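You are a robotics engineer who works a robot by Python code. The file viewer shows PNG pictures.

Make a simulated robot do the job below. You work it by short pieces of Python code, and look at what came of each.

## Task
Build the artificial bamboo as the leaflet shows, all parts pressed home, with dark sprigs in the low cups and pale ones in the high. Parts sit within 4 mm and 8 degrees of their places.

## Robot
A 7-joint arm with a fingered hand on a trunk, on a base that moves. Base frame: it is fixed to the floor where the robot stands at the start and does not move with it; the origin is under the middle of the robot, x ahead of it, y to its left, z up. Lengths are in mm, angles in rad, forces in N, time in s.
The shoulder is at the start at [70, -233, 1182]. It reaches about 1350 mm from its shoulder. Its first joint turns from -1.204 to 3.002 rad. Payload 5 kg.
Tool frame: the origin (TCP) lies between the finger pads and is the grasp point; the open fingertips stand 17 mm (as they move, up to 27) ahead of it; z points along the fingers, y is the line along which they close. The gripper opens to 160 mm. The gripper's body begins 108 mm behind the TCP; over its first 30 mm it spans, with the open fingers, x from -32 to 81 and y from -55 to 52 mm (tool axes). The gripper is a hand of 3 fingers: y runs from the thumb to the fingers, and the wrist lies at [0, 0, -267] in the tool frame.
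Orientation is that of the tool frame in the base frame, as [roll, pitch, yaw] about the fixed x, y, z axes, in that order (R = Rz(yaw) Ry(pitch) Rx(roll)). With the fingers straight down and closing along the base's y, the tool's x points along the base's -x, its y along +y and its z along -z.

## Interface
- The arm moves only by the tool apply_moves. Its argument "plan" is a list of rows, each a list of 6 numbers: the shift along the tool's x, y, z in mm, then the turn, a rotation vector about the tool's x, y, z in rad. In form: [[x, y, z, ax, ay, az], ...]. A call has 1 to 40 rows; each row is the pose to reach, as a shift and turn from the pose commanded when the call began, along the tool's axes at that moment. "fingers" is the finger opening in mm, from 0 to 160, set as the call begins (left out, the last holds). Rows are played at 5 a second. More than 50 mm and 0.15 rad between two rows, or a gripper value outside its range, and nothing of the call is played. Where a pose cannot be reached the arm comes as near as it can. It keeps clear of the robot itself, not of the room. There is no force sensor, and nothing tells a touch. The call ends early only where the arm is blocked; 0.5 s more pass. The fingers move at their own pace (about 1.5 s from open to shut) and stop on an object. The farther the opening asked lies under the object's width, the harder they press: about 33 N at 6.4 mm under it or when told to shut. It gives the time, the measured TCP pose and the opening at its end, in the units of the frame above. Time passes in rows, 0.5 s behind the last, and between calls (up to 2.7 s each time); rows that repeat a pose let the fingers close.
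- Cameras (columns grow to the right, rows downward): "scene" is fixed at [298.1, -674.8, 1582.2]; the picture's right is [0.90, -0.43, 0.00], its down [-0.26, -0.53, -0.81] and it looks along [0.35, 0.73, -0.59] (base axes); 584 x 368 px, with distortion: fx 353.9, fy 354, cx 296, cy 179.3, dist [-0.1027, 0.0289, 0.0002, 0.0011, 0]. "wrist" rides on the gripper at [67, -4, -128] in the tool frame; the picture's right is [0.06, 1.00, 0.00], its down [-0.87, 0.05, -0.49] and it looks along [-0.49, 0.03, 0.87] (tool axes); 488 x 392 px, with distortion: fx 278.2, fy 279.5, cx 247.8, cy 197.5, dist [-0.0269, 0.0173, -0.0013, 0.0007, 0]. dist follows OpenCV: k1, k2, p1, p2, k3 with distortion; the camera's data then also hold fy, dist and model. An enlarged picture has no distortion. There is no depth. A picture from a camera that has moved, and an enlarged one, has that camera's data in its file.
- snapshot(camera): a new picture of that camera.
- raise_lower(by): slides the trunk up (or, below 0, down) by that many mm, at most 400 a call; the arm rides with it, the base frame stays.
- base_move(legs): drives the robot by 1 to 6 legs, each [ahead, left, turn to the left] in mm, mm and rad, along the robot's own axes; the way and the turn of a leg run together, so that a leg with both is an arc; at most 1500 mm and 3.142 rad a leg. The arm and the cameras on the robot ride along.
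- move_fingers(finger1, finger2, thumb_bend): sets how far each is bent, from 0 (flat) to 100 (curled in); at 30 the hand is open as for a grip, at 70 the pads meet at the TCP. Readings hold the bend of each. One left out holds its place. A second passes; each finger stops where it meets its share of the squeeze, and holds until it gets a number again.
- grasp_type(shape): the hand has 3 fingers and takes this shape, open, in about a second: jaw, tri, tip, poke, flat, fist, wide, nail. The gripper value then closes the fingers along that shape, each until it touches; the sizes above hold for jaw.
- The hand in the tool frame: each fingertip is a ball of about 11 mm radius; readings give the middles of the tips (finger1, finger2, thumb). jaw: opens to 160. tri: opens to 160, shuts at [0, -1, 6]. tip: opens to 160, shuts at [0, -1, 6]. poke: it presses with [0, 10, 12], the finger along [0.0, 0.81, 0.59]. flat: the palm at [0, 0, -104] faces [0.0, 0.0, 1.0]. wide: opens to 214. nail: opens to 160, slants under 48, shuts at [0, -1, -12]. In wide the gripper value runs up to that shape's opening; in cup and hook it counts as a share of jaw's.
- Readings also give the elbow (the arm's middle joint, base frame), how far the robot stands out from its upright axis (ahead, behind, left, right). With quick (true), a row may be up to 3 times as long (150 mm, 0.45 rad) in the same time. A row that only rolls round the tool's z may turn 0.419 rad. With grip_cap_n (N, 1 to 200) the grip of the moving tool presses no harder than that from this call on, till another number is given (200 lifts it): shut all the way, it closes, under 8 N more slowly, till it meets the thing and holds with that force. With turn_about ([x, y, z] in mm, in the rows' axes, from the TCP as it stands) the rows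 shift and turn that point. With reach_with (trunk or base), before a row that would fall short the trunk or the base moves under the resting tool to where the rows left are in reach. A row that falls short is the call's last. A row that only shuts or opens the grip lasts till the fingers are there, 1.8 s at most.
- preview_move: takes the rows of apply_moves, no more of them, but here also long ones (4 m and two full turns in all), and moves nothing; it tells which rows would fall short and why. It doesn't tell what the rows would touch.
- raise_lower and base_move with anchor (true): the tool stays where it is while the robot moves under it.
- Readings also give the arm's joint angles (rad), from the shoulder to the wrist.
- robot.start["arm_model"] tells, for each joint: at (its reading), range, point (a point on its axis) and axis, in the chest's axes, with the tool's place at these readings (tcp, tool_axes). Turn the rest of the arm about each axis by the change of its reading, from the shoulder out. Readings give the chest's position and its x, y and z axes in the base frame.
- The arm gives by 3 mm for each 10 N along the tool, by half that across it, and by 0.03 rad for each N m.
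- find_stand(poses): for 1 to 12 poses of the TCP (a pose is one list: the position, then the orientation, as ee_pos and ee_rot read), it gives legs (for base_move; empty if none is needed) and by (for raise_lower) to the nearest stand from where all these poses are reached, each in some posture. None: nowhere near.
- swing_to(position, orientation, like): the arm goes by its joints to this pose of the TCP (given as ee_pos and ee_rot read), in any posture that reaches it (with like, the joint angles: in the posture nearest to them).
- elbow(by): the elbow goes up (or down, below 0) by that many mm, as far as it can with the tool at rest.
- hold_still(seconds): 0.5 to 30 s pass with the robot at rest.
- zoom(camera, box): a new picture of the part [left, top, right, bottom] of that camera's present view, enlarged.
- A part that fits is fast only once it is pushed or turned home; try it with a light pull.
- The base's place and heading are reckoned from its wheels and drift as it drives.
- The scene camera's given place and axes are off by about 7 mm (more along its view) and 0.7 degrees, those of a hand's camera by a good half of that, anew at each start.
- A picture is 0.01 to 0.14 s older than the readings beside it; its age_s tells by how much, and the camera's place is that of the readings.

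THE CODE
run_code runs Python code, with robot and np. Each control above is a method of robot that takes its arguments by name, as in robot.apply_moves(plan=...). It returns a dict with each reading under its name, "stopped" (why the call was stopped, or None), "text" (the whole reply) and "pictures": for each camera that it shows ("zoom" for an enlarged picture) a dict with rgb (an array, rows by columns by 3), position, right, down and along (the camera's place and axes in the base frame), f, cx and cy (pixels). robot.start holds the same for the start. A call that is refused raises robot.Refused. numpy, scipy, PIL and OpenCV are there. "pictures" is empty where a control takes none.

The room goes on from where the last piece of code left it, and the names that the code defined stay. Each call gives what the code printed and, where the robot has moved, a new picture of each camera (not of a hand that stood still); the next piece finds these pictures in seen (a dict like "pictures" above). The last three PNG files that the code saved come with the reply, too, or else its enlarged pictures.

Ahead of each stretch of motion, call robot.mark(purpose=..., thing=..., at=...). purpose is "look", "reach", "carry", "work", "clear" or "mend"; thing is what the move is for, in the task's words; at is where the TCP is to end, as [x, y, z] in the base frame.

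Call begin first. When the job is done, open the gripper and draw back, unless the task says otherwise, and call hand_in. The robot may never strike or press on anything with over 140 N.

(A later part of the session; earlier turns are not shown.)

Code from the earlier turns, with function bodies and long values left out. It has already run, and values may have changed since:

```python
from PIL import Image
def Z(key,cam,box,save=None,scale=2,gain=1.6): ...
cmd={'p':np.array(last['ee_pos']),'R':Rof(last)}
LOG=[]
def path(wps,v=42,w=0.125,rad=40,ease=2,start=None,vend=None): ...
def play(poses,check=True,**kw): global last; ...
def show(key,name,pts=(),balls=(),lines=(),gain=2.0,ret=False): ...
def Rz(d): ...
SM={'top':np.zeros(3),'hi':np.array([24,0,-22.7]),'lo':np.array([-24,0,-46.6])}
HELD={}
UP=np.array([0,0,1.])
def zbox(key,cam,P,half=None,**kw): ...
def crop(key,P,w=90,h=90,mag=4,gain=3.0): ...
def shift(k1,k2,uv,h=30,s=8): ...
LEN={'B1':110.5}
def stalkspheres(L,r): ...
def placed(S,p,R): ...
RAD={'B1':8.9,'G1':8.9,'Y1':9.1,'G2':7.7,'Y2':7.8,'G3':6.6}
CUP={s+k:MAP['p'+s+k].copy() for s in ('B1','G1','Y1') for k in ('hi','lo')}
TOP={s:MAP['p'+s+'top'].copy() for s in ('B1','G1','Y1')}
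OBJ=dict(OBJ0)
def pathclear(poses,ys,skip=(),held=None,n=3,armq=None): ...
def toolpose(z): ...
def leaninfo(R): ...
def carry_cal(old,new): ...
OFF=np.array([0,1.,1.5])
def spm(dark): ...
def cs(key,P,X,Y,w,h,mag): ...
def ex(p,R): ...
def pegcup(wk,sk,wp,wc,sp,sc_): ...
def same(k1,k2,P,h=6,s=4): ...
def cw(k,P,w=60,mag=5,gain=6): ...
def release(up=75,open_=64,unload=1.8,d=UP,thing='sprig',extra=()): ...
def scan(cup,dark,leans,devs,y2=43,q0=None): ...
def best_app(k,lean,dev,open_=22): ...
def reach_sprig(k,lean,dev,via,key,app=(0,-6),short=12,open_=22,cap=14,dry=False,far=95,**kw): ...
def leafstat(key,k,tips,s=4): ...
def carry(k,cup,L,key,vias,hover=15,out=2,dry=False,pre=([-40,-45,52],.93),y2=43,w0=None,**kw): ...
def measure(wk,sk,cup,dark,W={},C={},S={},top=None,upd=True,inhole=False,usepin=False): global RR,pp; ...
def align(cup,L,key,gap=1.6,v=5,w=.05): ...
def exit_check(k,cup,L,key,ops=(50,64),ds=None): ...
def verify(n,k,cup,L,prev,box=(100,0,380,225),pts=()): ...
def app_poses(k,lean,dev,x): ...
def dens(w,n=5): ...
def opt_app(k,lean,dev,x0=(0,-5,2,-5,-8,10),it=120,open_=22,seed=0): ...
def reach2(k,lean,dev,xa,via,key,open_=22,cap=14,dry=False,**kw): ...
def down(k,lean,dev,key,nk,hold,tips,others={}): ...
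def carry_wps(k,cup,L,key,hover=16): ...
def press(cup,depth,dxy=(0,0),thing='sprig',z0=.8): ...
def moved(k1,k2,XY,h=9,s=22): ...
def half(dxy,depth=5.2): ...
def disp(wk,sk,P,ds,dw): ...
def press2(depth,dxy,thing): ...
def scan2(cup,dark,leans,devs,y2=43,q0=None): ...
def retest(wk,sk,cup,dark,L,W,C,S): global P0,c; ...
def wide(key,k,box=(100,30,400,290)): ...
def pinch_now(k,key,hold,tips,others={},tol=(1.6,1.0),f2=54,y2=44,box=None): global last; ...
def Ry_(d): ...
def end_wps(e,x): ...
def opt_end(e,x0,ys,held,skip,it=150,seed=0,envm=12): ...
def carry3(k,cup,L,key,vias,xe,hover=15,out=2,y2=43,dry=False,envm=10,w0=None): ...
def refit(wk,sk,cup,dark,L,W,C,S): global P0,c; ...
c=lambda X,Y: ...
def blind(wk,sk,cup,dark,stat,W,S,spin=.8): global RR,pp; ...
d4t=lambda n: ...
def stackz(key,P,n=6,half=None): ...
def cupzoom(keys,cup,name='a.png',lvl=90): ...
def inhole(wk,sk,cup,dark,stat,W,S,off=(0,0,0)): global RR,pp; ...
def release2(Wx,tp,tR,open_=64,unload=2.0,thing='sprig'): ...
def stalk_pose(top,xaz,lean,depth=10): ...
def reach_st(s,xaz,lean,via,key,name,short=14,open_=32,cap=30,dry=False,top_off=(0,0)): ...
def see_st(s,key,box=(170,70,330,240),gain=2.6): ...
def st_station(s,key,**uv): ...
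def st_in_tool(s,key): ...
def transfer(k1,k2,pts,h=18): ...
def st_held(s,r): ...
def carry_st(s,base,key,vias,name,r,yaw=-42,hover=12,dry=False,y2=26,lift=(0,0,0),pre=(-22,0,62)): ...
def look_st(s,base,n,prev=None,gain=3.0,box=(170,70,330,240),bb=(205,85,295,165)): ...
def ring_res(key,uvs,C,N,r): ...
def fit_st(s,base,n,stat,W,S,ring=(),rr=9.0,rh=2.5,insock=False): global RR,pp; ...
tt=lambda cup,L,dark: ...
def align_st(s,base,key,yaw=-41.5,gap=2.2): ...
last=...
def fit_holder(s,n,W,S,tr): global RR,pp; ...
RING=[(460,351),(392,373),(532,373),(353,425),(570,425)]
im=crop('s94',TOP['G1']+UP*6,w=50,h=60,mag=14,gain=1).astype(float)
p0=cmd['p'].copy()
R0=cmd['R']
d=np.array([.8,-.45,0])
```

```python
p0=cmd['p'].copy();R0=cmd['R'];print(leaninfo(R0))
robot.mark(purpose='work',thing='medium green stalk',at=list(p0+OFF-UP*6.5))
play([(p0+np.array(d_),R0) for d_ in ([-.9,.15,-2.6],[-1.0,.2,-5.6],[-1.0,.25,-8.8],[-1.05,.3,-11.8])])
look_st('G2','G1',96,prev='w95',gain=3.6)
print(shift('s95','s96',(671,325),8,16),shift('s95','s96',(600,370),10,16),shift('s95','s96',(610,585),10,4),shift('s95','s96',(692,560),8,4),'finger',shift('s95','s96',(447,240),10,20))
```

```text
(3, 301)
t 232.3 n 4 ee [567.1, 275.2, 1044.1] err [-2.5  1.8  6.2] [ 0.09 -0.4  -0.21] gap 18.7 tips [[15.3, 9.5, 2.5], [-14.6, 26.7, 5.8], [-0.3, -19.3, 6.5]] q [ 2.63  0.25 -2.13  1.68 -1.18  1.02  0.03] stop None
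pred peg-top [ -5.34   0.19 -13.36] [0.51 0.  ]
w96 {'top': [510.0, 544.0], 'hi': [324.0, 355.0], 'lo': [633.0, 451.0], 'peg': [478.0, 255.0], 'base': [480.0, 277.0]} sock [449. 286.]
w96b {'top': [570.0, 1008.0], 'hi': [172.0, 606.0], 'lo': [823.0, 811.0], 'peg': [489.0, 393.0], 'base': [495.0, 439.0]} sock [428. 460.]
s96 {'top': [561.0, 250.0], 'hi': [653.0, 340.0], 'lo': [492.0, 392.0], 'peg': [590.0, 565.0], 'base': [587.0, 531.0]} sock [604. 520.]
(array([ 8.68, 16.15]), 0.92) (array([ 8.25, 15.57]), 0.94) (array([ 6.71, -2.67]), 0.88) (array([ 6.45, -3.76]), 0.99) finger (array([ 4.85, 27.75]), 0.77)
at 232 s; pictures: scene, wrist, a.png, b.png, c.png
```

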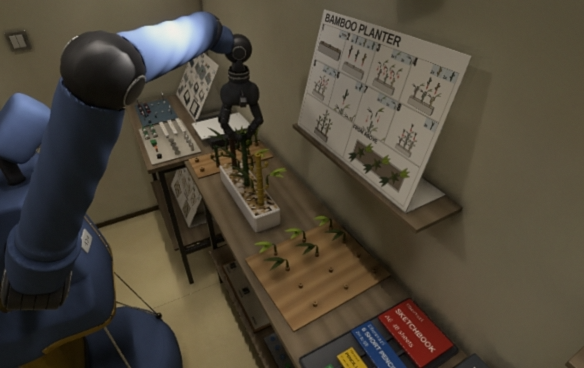

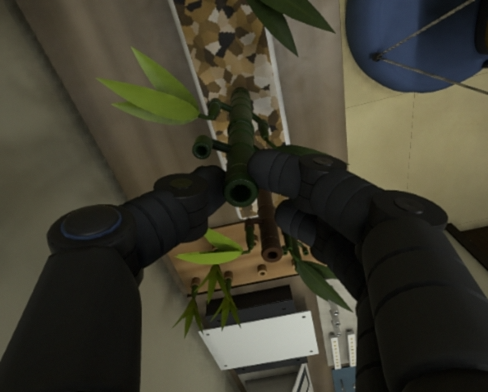

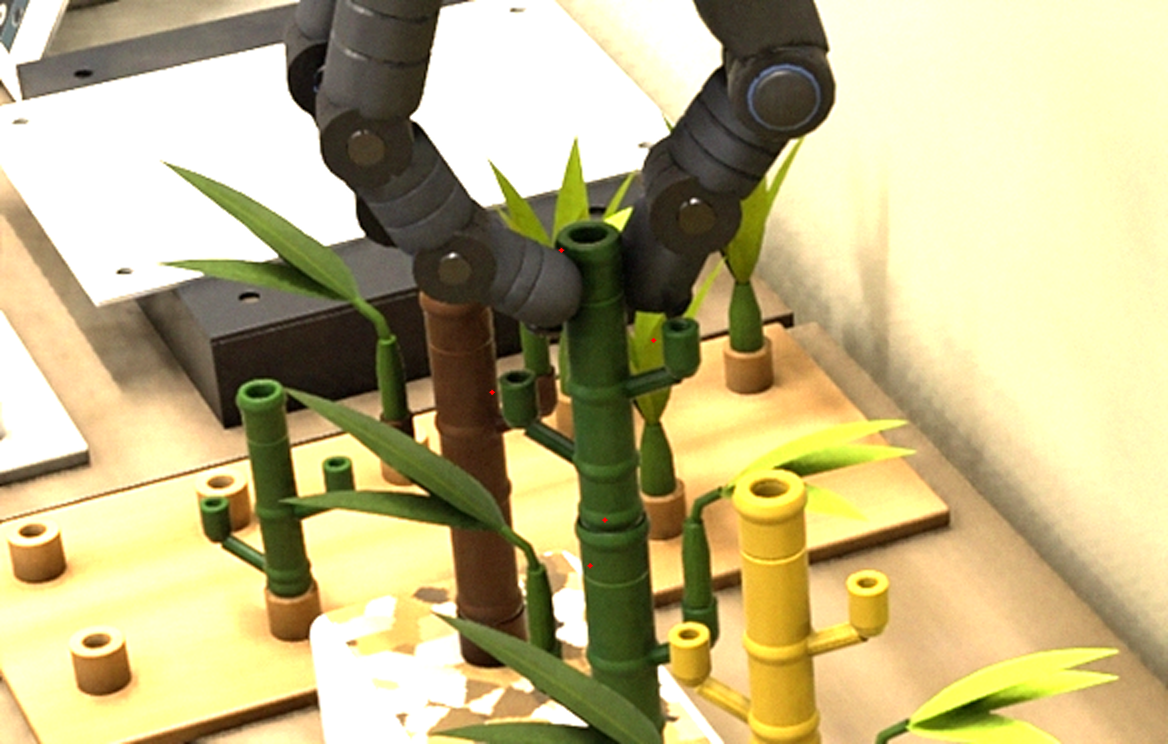

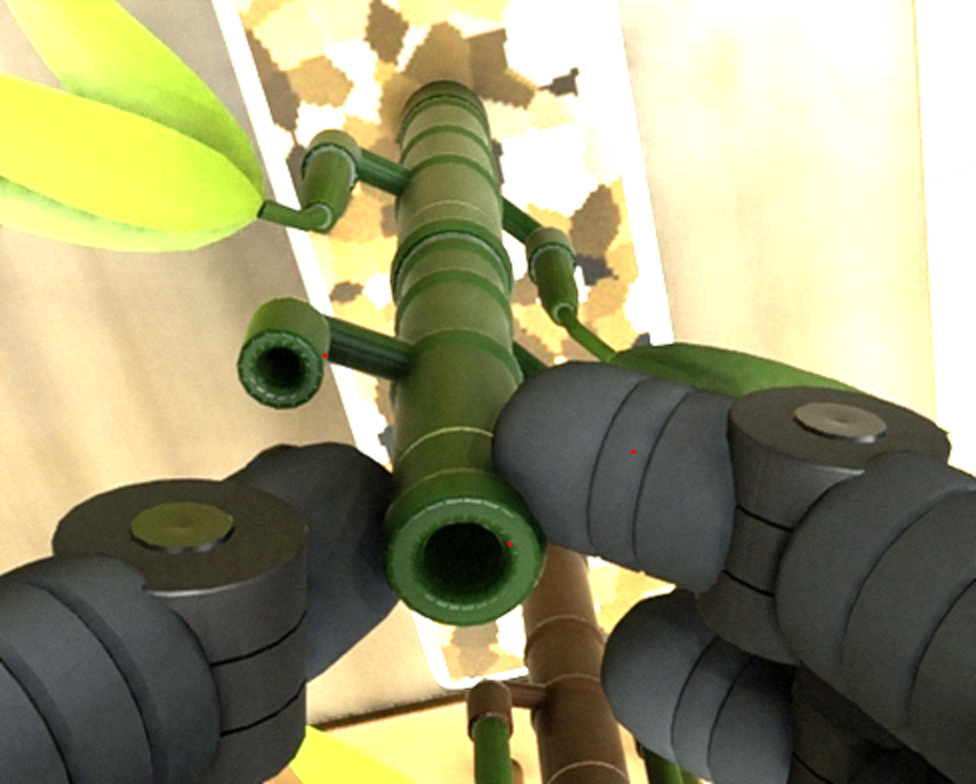

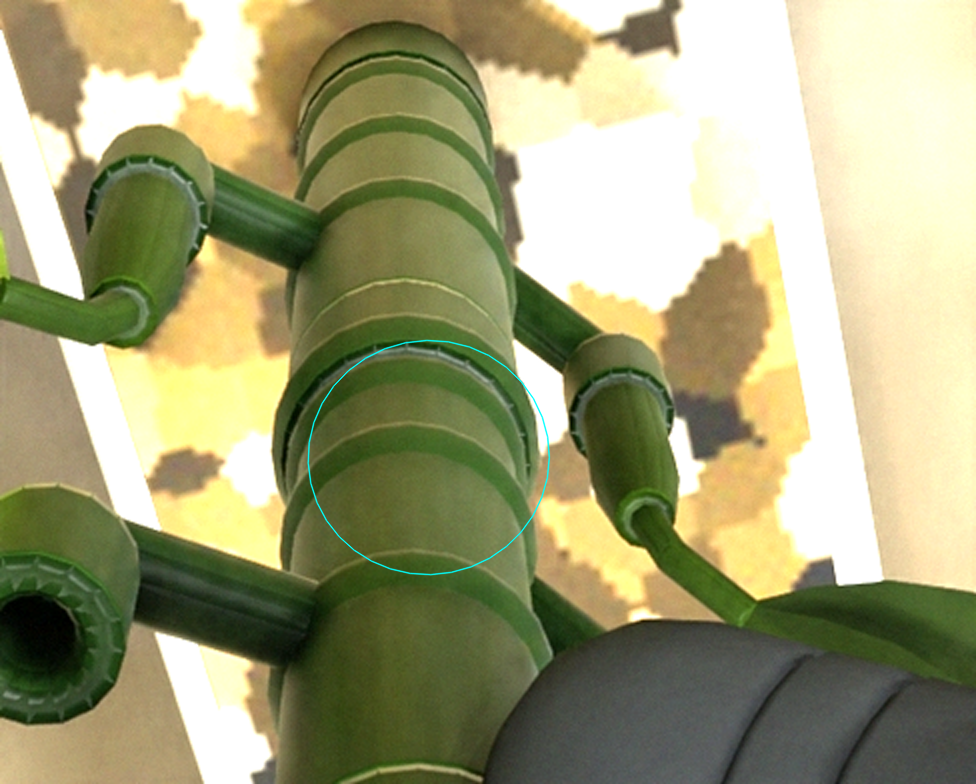

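```python
import inspect
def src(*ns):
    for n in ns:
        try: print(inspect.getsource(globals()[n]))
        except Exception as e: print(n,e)
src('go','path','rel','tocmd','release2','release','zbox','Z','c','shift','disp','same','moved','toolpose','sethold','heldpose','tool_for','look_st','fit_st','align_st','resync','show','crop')
print(cmd, HELD)
for c_,r_ in LOG[-8:]: print(c_['p'].round(1), r_['ee_pos'], r_['fingertips'], r_['t'])
```

```text
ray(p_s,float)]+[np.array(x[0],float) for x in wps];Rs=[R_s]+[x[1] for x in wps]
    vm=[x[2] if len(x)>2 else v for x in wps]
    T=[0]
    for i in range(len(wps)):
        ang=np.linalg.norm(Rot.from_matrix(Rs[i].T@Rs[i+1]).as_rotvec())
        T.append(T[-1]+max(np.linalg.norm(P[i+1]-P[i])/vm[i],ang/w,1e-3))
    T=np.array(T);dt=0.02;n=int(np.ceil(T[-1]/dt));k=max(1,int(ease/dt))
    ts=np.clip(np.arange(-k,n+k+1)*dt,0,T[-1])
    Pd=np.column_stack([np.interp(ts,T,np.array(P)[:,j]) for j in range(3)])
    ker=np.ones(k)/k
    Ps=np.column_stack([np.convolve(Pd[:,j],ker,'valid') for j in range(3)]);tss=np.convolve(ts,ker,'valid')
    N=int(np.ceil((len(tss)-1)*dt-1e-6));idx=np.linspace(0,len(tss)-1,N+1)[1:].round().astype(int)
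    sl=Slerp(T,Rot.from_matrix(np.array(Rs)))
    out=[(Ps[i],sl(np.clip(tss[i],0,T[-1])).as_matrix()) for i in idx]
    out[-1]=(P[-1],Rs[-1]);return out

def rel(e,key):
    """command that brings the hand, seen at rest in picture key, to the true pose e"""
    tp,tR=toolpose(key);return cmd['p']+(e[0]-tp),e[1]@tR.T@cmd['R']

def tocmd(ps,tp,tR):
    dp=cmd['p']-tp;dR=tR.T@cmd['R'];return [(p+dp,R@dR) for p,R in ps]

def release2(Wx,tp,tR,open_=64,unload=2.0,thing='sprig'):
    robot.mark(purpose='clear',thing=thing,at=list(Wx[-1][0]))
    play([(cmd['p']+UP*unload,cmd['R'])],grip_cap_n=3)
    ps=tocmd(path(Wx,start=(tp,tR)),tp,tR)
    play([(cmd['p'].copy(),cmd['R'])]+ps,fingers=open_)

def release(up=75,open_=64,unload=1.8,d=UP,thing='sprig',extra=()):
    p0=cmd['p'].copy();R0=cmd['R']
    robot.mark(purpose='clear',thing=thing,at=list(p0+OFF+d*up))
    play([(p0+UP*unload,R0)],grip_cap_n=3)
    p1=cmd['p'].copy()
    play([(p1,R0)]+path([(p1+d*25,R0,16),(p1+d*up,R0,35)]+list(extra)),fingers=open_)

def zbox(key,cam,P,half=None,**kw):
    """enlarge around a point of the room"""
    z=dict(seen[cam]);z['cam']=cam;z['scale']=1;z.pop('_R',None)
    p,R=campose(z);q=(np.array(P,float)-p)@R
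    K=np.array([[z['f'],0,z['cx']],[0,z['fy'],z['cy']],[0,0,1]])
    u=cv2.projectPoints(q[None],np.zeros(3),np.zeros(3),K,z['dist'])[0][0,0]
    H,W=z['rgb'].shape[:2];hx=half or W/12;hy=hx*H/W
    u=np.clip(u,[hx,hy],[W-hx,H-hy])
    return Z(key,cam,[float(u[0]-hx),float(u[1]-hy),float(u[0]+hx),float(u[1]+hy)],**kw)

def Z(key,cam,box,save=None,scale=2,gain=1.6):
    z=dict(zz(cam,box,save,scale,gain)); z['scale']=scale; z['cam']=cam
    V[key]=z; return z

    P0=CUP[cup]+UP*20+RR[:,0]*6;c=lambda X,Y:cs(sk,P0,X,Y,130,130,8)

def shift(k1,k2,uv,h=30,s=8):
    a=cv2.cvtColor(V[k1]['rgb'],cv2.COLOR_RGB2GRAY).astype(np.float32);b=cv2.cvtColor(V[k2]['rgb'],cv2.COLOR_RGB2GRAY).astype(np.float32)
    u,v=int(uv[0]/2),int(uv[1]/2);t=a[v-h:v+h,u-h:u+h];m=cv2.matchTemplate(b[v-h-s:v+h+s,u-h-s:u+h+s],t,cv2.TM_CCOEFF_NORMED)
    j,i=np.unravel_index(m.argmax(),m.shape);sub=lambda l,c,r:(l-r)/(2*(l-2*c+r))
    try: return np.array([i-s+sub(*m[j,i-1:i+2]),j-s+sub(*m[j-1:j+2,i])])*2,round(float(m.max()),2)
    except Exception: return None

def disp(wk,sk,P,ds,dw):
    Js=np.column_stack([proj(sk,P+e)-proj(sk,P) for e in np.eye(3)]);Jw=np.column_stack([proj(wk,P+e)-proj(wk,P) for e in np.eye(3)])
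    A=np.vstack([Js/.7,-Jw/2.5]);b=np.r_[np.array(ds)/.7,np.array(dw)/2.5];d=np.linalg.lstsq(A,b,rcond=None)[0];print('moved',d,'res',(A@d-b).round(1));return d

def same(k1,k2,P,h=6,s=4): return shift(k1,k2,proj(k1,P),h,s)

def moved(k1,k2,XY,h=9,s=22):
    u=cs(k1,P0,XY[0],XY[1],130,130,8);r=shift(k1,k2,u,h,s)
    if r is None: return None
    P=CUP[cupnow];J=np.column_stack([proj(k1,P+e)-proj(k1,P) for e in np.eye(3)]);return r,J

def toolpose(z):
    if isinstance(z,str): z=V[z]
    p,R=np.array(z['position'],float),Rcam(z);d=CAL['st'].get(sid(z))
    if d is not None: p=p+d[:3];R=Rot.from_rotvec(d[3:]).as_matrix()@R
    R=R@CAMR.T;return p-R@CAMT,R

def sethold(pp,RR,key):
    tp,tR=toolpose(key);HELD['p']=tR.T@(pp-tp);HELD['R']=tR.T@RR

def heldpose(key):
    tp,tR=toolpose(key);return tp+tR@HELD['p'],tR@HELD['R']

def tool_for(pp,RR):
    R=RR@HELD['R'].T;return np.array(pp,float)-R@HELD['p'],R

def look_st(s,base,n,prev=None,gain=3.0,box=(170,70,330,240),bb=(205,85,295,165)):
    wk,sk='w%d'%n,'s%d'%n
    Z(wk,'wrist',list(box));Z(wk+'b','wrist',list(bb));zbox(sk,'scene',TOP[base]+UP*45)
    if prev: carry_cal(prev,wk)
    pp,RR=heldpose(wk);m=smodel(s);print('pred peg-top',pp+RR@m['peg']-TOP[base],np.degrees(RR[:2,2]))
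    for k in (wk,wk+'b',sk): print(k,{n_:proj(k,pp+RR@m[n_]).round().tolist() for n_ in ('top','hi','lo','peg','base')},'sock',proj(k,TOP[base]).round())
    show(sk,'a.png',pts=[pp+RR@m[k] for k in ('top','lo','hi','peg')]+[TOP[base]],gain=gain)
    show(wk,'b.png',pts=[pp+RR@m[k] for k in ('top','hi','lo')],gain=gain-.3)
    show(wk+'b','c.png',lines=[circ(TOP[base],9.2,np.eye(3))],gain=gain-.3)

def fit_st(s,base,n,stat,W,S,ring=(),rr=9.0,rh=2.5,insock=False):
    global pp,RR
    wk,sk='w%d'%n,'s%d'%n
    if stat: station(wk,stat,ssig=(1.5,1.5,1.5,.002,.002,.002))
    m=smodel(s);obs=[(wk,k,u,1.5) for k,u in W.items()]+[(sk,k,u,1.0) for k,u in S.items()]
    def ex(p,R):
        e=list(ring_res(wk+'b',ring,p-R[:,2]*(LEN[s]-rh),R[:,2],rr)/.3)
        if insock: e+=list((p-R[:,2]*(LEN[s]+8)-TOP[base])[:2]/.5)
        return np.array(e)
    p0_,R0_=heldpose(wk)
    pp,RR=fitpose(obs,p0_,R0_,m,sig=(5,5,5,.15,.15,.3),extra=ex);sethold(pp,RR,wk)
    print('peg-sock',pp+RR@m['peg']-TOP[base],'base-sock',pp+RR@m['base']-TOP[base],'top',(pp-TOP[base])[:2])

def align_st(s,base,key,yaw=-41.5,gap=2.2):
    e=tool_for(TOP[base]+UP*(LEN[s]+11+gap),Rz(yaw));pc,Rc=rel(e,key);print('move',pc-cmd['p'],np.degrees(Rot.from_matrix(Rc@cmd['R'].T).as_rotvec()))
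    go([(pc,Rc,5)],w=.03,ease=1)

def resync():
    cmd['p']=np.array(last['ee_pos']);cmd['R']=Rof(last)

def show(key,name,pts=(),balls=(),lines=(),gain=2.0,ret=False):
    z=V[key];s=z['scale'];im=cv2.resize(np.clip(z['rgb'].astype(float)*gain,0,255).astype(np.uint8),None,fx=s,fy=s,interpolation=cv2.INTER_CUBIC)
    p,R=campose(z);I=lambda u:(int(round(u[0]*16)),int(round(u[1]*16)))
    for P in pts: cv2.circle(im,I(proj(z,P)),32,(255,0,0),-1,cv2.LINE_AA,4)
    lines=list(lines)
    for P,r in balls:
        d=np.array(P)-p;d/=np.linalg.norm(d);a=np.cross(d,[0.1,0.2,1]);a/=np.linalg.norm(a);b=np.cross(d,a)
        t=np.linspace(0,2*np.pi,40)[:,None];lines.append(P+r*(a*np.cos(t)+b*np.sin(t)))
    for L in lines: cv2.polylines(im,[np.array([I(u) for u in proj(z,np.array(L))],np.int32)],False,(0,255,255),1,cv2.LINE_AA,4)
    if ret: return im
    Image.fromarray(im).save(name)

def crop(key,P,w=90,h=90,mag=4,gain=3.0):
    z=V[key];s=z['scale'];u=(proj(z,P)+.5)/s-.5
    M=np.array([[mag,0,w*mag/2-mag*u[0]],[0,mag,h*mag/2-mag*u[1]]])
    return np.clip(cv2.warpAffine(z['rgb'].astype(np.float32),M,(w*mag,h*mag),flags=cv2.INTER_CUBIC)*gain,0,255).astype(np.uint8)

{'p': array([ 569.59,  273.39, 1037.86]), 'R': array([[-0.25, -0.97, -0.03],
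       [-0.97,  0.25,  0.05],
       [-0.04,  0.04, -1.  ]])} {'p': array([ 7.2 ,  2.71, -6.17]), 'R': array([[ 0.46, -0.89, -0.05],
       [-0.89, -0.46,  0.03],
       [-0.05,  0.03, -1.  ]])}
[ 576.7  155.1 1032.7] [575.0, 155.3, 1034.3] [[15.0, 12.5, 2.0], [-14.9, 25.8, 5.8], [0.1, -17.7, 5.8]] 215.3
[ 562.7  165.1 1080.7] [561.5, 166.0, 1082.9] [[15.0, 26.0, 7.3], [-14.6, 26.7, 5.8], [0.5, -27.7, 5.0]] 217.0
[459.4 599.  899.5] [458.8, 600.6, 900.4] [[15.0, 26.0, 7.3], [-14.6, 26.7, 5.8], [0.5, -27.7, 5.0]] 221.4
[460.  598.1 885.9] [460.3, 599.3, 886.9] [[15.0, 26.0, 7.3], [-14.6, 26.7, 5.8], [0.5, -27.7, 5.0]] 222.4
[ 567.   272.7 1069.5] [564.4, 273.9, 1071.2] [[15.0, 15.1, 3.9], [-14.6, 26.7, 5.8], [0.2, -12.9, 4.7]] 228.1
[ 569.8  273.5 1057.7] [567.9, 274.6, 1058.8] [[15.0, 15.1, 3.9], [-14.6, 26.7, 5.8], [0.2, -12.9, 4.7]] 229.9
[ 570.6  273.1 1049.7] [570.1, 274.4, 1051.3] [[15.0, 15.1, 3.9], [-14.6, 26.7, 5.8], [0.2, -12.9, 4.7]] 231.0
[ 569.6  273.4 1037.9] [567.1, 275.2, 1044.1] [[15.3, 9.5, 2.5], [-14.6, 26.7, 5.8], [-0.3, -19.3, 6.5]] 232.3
at 232 s; pictures: none, as the robot has not moved
```

```python
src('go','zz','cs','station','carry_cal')
p0=cmd['p'].copy();R0=cmd['R']
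robot.mark(purpose='work',thing='green middle stalk',at=list(p0+[-2.5,0,5]))
play([(p0+[-1.2,0,2.5],R0),(p0+[-2.5,0,5],R0)]);print(last['bend'])
```

```text
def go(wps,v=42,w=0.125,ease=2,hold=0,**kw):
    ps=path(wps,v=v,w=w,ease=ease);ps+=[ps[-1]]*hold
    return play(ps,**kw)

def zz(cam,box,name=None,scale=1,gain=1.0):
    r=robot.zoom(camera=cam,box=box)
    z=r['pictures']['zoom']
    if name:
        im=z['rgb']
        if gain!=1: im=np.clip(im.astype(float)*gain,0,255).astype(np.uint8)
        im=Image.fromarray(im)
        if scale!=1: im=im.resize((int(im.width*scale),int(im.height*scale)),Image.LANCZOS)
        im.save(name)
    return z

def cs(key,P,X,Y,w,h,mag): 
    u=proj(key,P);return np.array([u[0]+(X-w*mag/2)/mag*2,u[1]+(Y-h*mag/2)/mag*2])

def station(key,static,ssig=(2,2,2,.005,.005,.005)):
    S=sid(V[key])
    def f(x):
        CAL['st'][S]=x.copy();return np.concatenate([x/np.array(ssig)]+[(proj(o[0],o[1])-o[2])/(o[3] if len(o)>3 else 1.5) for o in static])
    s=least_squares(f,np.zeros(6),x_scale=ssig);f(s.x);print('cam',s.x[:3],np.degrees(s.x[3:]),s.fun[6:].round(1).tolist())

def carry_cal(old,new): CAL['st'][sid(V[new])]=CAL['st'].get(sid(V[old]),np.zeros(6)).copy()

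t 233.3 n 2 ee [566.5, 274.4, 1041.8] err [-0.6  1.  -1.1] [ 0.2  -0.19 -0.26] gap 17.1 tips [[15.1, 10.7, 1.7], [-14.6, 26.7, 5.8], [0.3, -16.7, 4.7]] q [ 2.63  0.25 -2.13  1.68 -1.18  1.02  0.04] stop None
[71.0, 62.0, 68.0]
at 233 s; pictures: scene, wrist
```

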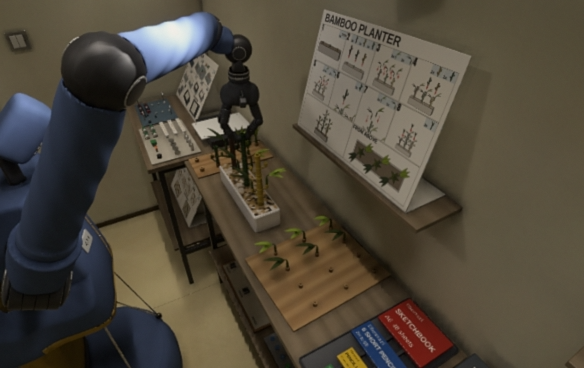

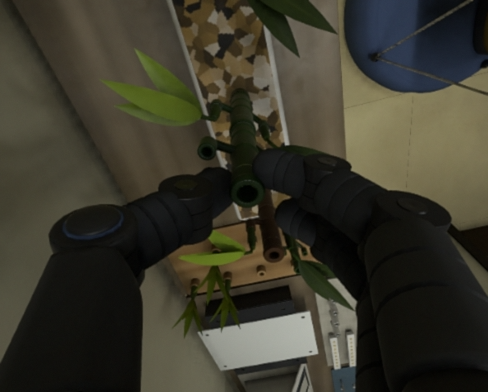

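```python
zbox('s97','scene',TOP['G1']+UP*45)
Z('w97','wrist',[170,70,330,240]);Z('w97b','wrist',[205,85,295,165])
for ref in ('s95','s96','s88'):
    try: print(ref,[shift(ref,'s97',uv,10,8) for uv in [(604,520),(760,491),(448,291),(760,640),(450,560)]])
    except Exception as e: print(ref,e)
ims=[show(k,'',gain=3,ret=True)[150:736,350:850] for k in ('s95','s96','s97')]
Image.fromarray(np.hstack(ims)).save('a.png')
ims=[show(k,'',gain=2.7,ret=True) for k in ('w96','w97')]
Image.fromarray(np.hstack(ims)).save('b.png')
print(last['chest position'],last['trunk travel left (down, up)'])
```

```text
s95 [(array([0.83, 6.89]), 0.52), (array([ 0.26, -0.1 ]), 1.0), (array([-8.03,  8.27]), 0.36), (array([ 0.66, -0.27]), 0.98), (array([-0.09, -1.04]), 1.0)]
s96 [(array([-6.58,  2.72]), 0.92), (array([-8.93,  3.89]), 0.99), (array([-6.22,  5.83]), 0.93), (array([-6.46,  3.78]), 0.96), (array([-3.76, -3.59]), 1.0)]
s88 [None, (array([-7.57,  2.25]), 0.63), (array([-5.83, -8.32]), 0.51), None, (array([4.45, 7.43]), 0.74)]
[-98.5, 267.4, 930.7] [-322.0, 618.0]
at 233 s; pictures: a.png, b.png
```

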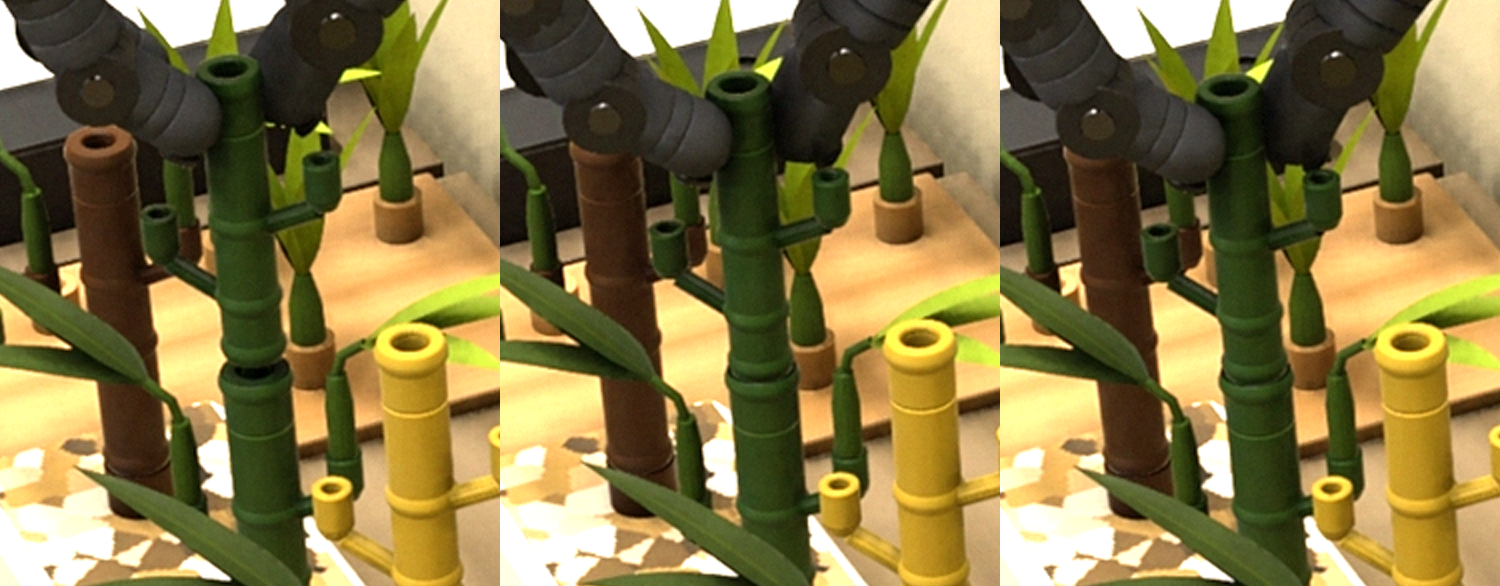

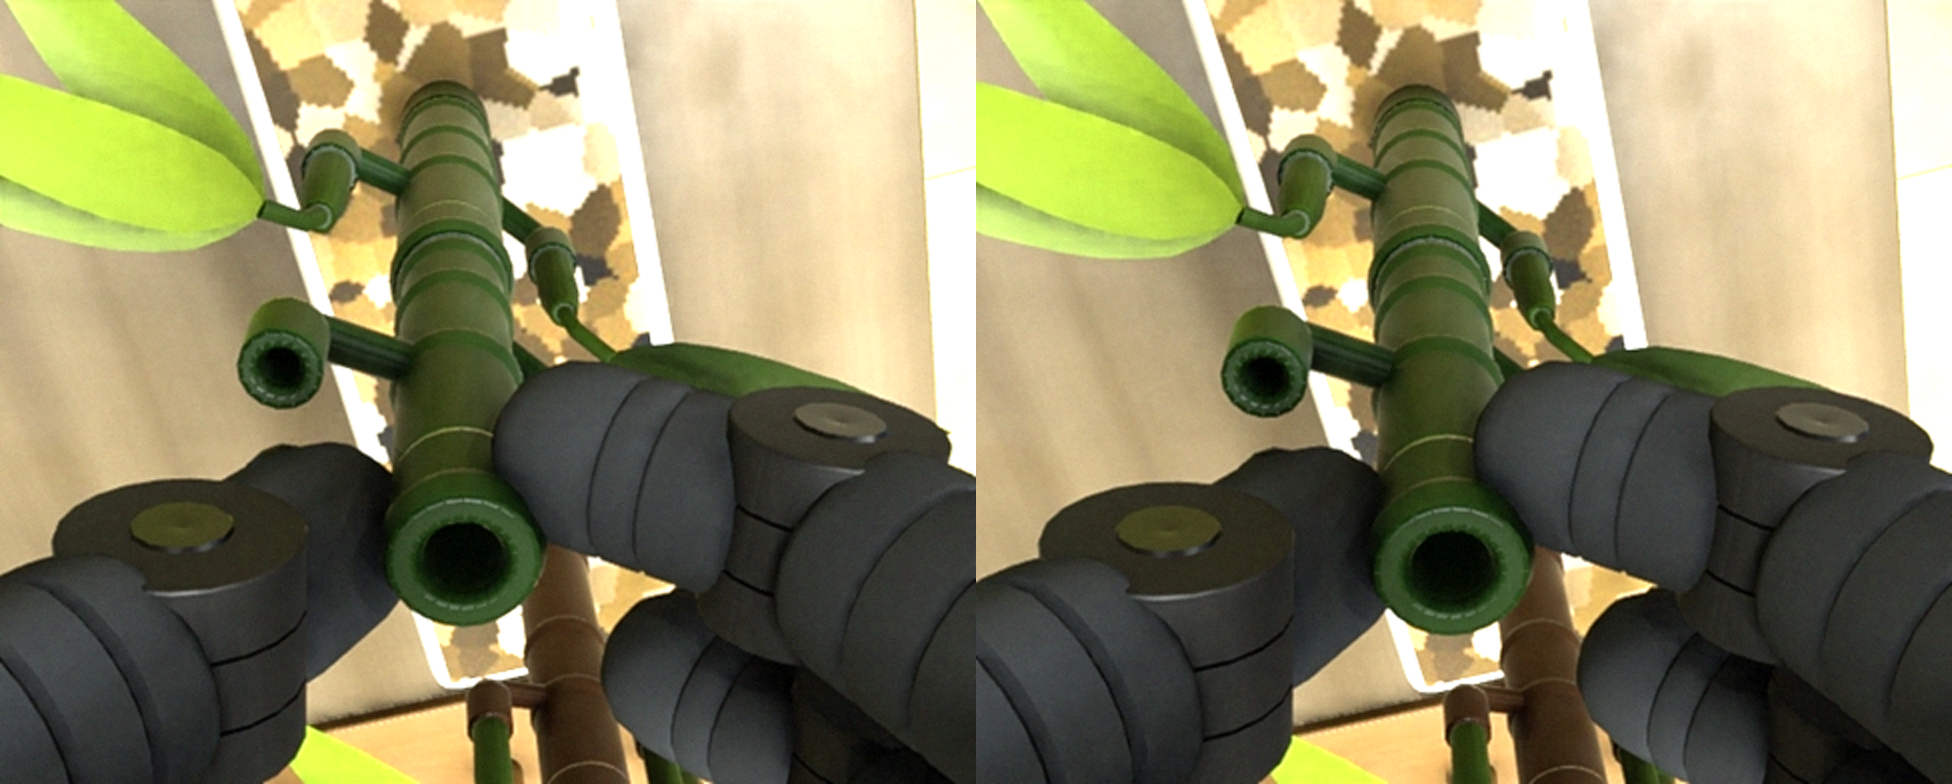

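```python
p0=cmd['p'].copy();R0=cmd['R']
play([(p0+[0,0,2.3],R0)])
zbox('s98','scene',TOP['G1']+UP*45);Z('w98','wrist',[170,70,330,240])
print([shift('s97','s98',uv,10,8) for uv in [(604,520),(760,491),(760,640),(578,237),(510,385),(560,260),(670,222)]])
print([shift('w97','w98',uv,14,10) for uv in [(480,560),(290,370),(440,100),(330,160),(550,250)]])
ims=[show(k,'',gain=3,ret=True)[150:736,350:850] for k in ('s97','s98')]
Image.fromarray(np.hstack(ims)).save('a.png')
```

```text
t 233.8 n 1 ee [567.3, 274.5, 1042.7] err [ 0.2  1.1 -2.5] [ 0.29 -0.27 -0.26] gap 17.2 tips [[15.7, 14.0, 2.7], [-14.6, 26.7, 5.8], [0.3, -15.2, 5.4]] q [ 2.63  0.25 -2.13  1.68 -1.18  1.02  0.03] stop None
[(array([-1.44,  0.53]), 0.93), (array([-1.37,  0.12]), 0.99), (array([-1.25, -0.1 ]), 0.98), (array([-3.83,  0.84]), 0.96), (array([-1.63,  1.07]), 0.94), (array([-5.16,  0.19]), 0.95), (array([-2.58, -5.98]), 0.97)]
[None, None, (array([ 6.98, -1.31]), 0.95), (array([10.33, -2.05]), 0.99), (array([ 7.23, -1.67]), 0.96)]
at 234 s; pictures: scene, wrist, a.png
```

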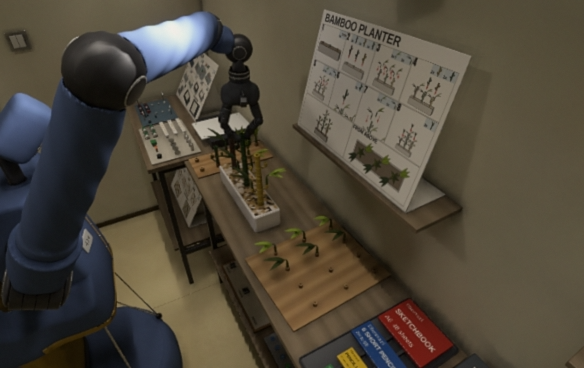

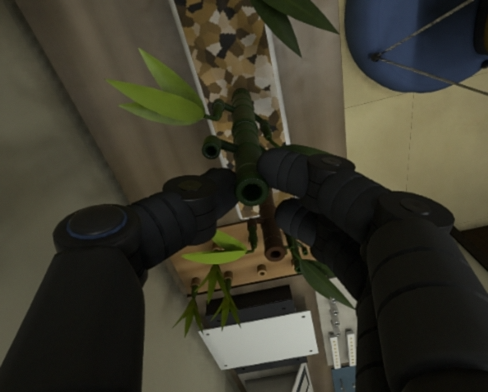

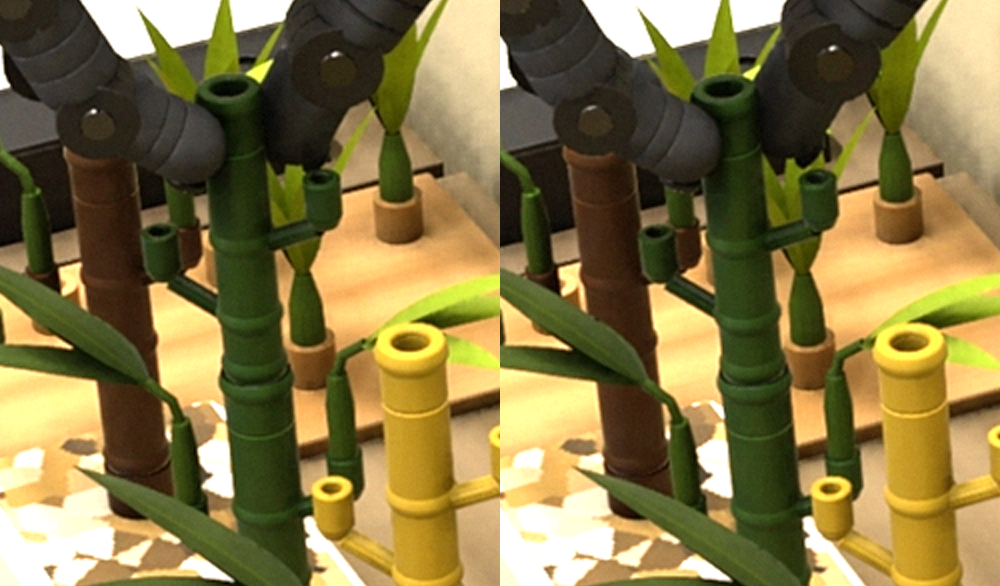

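```python
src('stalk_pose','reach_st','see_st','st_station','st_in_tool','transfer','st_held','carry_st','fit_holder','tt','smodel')
for c_,r_ in LOG[-75:]: print(r_['t'],c_['p'].round(0),leaninfo(c_['R']),round(np.degrees(np.arctan2(c_['R'][1,0],c_['R'][0,0]))%360),np.round(r_['joint angles'],1),r_['finger_gap'])
```

```text
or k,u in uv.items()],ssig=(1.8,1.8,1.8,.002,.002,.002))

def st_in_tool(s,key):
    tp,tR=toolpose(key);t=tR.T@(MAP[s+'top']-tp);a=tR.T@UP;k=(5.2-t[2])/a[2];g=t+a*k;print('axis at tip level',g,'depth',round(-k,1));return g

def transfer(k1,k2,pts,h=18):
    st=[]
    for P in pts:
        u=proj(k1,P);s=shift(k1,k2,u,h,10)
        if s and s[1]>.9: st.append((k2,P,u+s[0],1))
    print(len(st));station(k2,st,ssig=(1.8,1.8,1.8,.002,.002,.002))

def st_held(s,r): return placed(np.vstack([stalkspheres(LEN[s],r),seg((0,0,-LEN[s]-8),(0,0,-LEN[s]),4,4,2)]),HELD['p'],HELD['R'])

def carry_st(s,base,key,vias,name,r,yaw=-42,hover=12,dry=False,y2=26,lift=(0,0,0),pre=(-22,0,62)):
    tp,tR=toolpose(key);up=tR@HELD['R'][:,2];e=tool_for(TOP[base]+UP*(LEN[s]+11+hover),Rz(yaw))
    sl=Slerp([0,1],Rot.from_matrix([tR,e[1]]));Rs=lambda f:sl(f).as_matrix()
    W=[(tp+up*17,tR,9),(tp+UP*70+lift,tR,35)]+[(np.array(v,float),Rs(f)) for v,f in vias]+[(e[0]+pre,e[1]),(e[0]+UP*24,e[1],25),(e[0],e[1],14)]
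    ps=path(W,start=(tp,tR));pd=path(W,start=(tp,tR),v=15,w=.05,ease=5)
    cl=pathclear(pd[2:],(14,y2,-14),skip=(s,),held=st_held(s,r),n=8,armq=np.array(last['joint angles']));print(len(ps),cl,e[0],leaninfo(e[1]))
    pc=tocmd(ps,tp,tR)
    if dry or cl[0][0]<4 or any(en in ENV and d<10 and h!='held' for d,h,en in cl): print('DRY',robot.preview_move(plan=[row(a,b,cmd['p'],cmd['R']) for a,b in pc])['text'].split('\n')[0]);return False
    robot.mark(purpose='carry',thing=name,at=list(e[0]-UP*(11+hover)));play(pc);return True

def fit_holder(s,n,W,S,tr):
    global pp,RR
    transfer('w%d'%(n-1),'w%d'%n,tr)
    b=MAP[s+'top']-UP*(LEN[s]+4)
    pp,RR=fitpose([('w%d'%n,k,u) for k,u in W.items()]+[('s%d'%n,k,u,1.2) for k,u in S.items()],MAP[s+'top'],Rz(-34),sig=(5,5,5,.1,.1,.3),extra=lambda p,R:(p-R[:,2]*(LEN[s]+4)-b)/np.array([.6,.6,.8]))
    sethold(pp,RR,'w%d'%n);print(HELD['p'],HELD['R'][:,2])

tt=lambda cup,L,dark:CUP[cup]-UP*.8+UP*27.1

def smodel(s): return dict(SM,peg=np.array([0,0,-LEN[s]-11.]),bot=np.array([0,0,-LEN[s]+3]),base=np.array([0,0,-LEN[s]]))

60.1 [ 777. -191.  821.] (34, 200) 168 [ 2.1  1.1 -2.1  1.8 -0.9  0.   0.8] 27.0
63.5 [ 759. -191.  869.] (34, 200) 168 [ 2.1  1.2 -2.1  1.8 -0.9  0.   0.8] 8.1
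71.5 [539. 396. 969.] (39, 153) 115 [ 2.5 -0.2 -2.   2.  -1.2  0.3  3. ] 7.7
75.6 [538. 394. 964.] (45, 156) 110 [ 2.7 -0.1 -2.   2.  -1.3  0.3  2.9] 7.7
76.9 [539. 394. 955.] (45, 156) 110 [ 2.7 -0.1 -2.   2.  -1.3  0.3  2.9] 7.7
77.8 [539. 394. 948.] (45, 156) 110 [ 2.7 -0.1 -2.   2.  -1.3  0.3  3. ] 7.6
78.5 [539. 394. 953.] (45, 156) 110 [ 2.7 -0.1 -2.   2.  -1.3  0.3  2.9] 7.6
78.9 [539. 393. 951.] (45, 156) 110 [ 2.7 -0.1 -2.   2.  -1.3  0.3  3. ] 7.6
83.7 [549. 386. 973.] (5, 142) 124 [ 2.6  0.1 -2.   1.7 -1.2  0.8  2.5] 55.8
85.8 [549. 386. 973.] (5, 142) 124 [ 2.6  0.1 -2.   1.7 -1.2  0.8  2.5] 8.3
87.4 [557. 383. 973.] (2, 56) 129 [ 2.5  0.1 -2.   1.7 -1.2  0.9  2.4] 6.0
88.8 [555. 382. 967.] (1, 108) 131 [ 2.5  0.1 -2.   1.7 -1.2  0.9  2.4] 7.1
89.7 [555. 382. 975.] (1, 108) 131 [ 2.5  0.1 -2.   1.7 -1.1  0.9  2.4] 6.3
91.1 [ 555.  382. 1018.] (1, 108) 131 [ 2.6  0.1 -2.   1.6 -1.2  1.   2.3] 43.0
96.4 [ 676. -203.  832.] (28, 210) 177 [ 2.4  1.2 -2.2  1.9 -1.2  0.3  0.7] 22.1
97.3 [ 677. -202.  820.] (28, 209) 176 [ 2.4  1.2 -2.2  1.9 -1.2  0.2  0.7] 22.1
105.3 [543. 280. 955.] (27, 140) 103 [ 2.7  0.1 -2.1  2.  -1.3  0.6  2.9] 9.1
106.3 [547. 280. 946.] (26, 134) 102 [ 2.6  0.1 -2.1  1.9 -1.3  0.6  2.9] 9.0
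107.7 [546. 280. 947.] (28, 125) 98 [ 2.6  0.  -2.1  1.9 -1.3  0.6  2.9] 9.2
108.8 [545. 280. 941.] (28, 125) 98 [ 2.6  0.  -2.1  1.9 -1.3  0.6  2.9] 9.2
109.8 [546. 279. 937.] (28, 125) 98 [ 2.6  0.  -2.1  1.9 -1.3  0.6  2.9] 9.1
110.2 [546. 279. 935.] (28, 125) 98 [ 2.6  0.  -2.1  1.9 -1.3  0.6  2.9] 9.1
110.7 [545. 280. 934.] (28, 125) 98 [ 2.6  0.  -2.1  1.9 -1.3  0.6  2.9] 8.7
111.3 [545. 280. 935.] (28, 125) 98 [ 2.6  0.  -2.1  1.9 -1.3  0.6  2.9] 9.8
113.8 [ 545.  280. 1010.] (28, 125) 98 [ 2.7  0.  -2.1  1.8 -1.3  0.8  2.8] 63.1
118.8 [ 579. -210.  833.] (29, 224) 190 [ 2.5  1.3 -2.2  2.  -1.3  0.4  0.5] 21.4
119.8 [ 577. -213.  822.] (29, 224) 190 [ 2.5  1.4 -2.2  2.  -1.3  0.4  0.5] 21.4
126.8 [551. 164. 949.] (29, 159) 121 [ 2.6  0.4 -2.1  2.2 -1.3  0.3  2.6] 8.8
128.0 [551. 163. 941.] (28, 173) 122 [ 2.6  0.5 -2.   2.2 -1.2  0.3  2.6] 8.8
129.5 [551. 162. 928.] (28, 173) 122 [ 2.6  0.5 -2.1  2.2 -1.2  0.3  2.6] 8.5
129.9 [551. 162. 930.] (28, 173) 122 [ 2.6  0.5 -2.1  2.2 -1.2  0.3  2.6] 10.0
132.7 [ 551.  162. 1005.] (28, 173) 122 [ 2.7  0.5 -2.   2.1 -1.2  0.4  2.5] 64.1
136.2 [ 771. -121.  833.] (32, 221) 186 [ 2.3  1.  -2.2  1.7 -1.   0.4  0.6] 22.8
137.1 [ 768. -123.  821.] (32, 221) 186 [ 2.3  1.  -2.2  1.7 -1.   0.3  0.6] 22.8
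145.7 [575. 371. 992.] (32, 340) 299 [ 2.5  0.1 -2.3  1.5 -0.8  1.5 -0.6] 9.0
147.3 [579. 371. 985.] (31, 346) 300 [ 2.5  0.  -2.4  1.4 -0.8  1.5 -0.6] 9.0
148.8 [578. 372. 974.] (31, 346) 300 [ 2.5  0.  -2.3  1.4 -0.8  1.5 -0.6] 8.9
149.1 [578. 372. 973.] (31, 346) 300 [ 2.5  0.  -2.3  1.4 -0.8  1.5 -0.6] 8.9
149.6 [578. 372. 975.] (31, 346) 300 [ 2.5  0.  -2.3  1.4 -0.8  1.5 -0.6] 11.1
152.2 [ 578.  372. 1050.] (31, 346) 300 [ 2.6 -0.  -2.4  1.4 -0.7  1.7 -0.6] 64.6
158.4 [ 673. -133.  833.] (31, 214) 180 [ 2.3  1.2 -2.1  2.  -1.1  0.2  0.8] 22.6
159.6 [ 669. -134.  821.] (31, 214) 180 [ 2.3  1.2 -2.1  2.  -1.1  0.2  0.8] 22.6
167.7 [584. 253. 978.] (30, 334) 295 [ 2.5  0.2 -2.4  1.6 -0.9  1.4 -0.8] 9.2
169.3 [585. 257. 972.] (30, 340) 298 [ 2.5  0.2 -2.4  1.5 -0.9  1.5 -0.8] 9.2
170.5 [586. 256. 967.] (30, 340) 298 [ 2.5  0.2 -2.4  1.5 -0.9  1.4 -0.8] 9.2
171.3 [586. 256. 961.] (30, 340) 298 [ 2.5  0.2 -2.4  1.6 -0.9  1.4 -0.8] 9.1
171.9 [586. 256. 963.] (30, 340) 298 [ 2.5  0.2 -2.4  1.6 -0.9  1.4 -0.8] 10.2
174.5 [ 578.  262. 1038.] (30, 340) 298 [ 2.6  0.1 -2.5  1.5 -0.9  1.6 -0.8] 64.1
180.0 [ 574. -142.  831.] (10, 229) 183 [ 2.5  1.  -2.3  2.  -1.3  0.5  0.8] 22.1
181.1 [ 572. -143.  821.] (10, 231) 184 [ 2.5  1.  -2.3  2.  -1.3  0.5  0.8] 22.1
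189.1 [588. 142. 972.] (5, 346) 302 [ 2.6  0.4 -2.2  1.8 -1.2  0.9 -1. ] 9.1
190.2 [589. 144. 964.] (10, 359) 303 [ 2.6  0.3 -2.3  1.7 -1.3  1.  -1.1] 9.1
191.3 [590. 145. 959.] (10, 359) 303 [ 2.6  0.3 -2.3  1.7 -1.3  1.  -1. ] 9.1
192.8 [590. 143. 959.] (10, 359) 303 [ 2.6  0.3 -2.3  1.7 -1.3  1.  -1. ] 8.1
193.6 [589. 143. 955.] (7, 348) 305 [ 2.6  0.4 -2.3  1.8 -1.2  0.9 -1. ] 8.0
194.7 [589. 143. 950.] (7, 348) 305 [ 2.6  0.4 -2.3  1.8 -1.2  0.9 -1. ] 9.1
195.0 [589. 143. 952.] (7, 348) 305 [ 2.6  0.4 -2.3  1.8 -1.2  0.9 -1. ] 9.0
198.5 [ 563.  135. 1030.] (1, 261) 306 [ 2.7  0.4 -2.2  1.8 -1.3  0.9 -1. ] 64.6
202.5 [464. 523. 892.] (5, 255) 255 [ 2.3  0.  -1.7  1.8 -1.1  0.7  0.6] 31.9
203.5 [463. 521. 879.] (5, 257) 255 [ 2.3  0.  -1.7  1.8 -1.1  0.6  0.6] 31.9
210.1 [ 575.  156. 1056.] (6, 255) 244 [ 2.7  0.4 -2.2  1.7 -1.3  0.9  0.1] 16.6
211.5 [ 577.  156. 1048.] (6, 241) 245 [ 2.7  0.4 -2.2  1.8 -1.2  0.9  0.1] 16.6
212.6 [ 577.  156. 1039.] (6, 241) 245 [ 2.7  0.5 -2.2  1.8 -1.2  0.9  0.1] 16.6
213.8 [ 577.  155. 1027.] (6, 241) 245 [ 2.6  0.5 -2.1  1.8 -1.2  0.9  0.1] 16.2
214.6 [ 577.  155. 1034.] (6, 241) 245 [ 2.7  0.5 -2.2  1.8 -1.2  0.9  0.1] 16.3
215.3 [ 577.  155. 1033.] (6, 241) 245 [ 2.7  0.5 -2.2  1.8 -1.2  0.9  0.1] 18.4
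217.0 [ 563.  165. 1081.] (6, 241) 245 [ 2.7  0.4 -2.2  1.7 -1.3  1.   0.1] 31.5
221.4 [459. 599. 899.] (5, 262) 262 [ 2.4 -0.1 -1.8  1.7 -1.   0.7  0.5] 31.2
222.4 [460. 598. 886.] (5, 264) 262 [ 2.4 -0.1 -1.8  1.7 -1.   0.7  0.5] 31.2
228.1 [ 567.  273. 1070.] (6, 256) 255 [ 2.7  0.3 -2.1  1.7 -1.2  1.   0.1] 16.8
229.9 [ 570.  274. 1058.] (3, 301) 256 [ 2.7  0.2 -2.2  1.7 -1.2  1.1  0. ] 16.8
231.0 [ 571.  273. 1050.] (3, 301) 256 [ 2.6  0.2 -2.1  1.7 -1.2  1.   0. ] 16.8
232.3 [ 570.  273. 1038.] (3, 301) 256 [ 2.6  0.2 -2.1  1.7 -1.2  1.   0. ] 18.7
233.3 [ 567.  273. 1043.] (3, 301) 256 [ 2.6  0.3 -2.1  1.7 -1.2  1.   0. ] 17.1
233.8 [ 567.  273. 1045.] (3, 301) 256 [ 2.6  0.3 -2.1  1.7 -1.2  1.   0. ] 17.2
at 234 s; pictures: none, as the robot has not moved
```

```python
TOP['G2']=TOP['G1']+UP*(LEN['G2']-.9)
OBJ['G2']=placed(stalkspheres(LEN['G2'],RAD['G2']),TOP['G2'],Rz(-42))
for n_ in ('hi','lo'): CUP['G2'+n_]=TOP['G2']+Rz(-42)@SM[n_]
print(TOP['G2'],CUP['G2hi'],CUP['G2lo'])
print('G2lo');scan2('G2lo',True,(10,20,30),(5,20,35))
print('Y2lo');scan2('Y2lo',True,(10,20,30),(5,20,35))
```

```text
[ 564.71  268.85 1050.78] [ 582.55  252.8  1028.08] [ 546.88  284.91 1004.18]
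G2lo
10 5 (10, 179) [ 0.31 -1.25  2.3 ] 0.0 [(1.2, 'th', 'G2'), (8.5, 'f1', 'G2')] [] ['w:-5leaf', 'w:-5leaf', 's:0th', 's:2th']
10 20 (10, 164) [ 0.28 -1.31  2.52] 0.0 [(4.6, 'th', 'G2'), (8.5, 'f1', 'G2')] [] ['w:-4leaf', 'w:-4leaf', 's:1th', 's:3th']
10 35 (10, 149) [ 0.26 -1.38  2.74] 0.0 [(6.7, 'th', 'G2'), (7.5, 'f2', 'G2')] [] ['w:-4leaf', 'w:-4leaf', 's:3th', 's:4th']
20 5 (20, 175) [ 0.32 -1.23  2.39] 0.0 [(1.1, 'th', 'G2'), (8.3, 'f1', 'G2')] [] ['w:-5leaf', 'w:-6leaf', 's:0th', 's:2th']
20 20 (20, 160) [ 0.26 -1.31  2.6 ] 0.0 [(4.4, 'th', 'G2'), (8.3, 'f1', 'G2')] [] ['w:-5leaf', 'w:-4leaf', 's:1th', 's:2th']
20 35 (20, 145) [ 0.2  -1.39  2.8 ] 0.0 [(6.7, 'th', 'G2'), (8.3, 'f1', 'G2')] [] ['w:-5leaf', 'w:-6leaf', 's:2th', 's:4th']
30 5 (30, 174) [ 0.32 -1.22  2.48] 0.0 [(0.9, 'th', 'G2'), (8.0, 'f1', 'G2')] [] ['w:-3leaf', 'w:-2leaf', 's:0th', 's:2th']
30 20 (30, 159) [ 0.23 -1.31  2.69] 0.0 [(4.2, 'th', 'G2'), (8.0, 'f1', 'G2')] [] ['w:5f1', 'w:6f1', 's:1th', 's:2th']
30 35 (30, 144) [ 0.14 -1.41  2.86] 0.0 [(6.7, 'th', 'G2'), (6.8, 'f2', 'G2')] [] ['w:1leaf', 'w:1leaf', 's:2th', 's:4th']
Y2lo
10 5 (10, 179) [ 0.48 -1.27  2.17] 0.0 [(1.2, 'th', 'Y2'), (8.4, 'f1', 'Y2')] [(91.7, 'f2', 'shelf')] ['w:-5leaf', 'w:-5leaf', 's:-1th', 's:1th']
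10 20 (10, 164) [ 0.45 -1.32  2.41] 0.0 [(4.5, 'th', 'Y2'), (8.4, 'f1', 'Y2')] [(82.0, 'f2', 'shelf')] ['w:-4leaf', 'w:-4leaf', 's:-1th', 's:1th']
10 35 (10, 149) [ 0.43 -1.38  2.64] 0.0 [(6.8, 'th', 'Y2'), (7.3, 'f2', 'Y2')] [(72.3, 'f2', 'shelf')] ['w:-4leaf', 'w:-4leaf', 's:1th', 's:3th']
20 5 (20, 175) [ 0.5  -1.24  2.27] 0.0 [(1.1, 'th', 'Y2'), (8.2, 'f1', 'Y2')] [(103.0, 'f2', 'shelf')] ['w:-5leaf', 'w:-6leaf', 's:-1th', 's:1th']
20 20 (20, 160) [ 0.44 -1.31  2.5 ] 0.0 [(4.4, 'th', 'Y2'), (8.2, 'f1', 'Y2')] [(91.2, 'f2', 'shelf')] ['w:-5leaf', 'w:-4leaf', 's:-1th', 's:1th']
20 35 (20, 145) [ 0.38 -1.38  2.71] 0.0 [(6.8, 'th', 'Y2'), (8.2, 'f1', 'Y2')] [(80.3, 'f2', 'shelf')] ['w:-5leaf', 'w:-6leaf', 's:1th', 's:2th']
30 5 (30, 174) [ 0.51 -1.23  2.36] 0.0 [(0.9, 'th', 'Y2'), (8.0, 'f1', 'Y2')] [(111.8, 'f2', 'shelf')] ['w:-3leaf', 'w:-2leaf', 's:-1th', 's:1th']
30 20 (30, 159) [ 0.42 -1.31  2.59] 0.0 [(4.2, 'th', 'Y2'), (7.9, 'f1', 'Y2')] [(101.1, 'f2', 'shelf')] ['w:5f1', 'w:6f1', 's:-1th', 's:1th']
30 35 (30, 144) [ 0.33 -1.4   2.79] 0.0 [(6.5, 'f2', 'Y2'), (6.7, 'th', 'Y2')] [(91.2, 'f2', 'shelf')] ['w:1leaf', 'w:1leaf', 's:1th', 's:2th']
at 234 s; pictures: none, as the robot has not moved
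```

```python
carry_cal('w95','w98')
tp,tR=toolpose('w98');print(tp,tR.T@(TOP['G2']-tp))
Wx=[(tp+[0,0,22],tR,16),(tp+[-12,-4,52],tR,35)]
print(pathclear(path(Wx,start=(tp,tR),v=5,ease=3),(27,27,-28),n=5))
xa=opt_app('d3',30,20)
A=app_poses('d3',30,20,xa);print(A[0][0],leaninfo(A[0][1]))
```

```text
[ 565.71  274.61 1042.76] [ 5.47 -0.14 -8.27]
[(7.4, 'th', 'G2'), (10.4, 'f1', 'G2'), (16.0, 'f2', 'G2'), (39.8, 'th', 'p5'), (49.4, 'th', 'p6')]
[-0.3  5.3 15.  -5.3  2.3 14.6] [(7.9, 'f1', 'd3'), (8.6, 'th', 'd3'), (12.8, 'f1', 'p3'), (17.6, 'f2', 'wall')]
[758.06 -51.27 913.78] (45, 222)
at 234 s; pictures: none, as the robot has not moved
```

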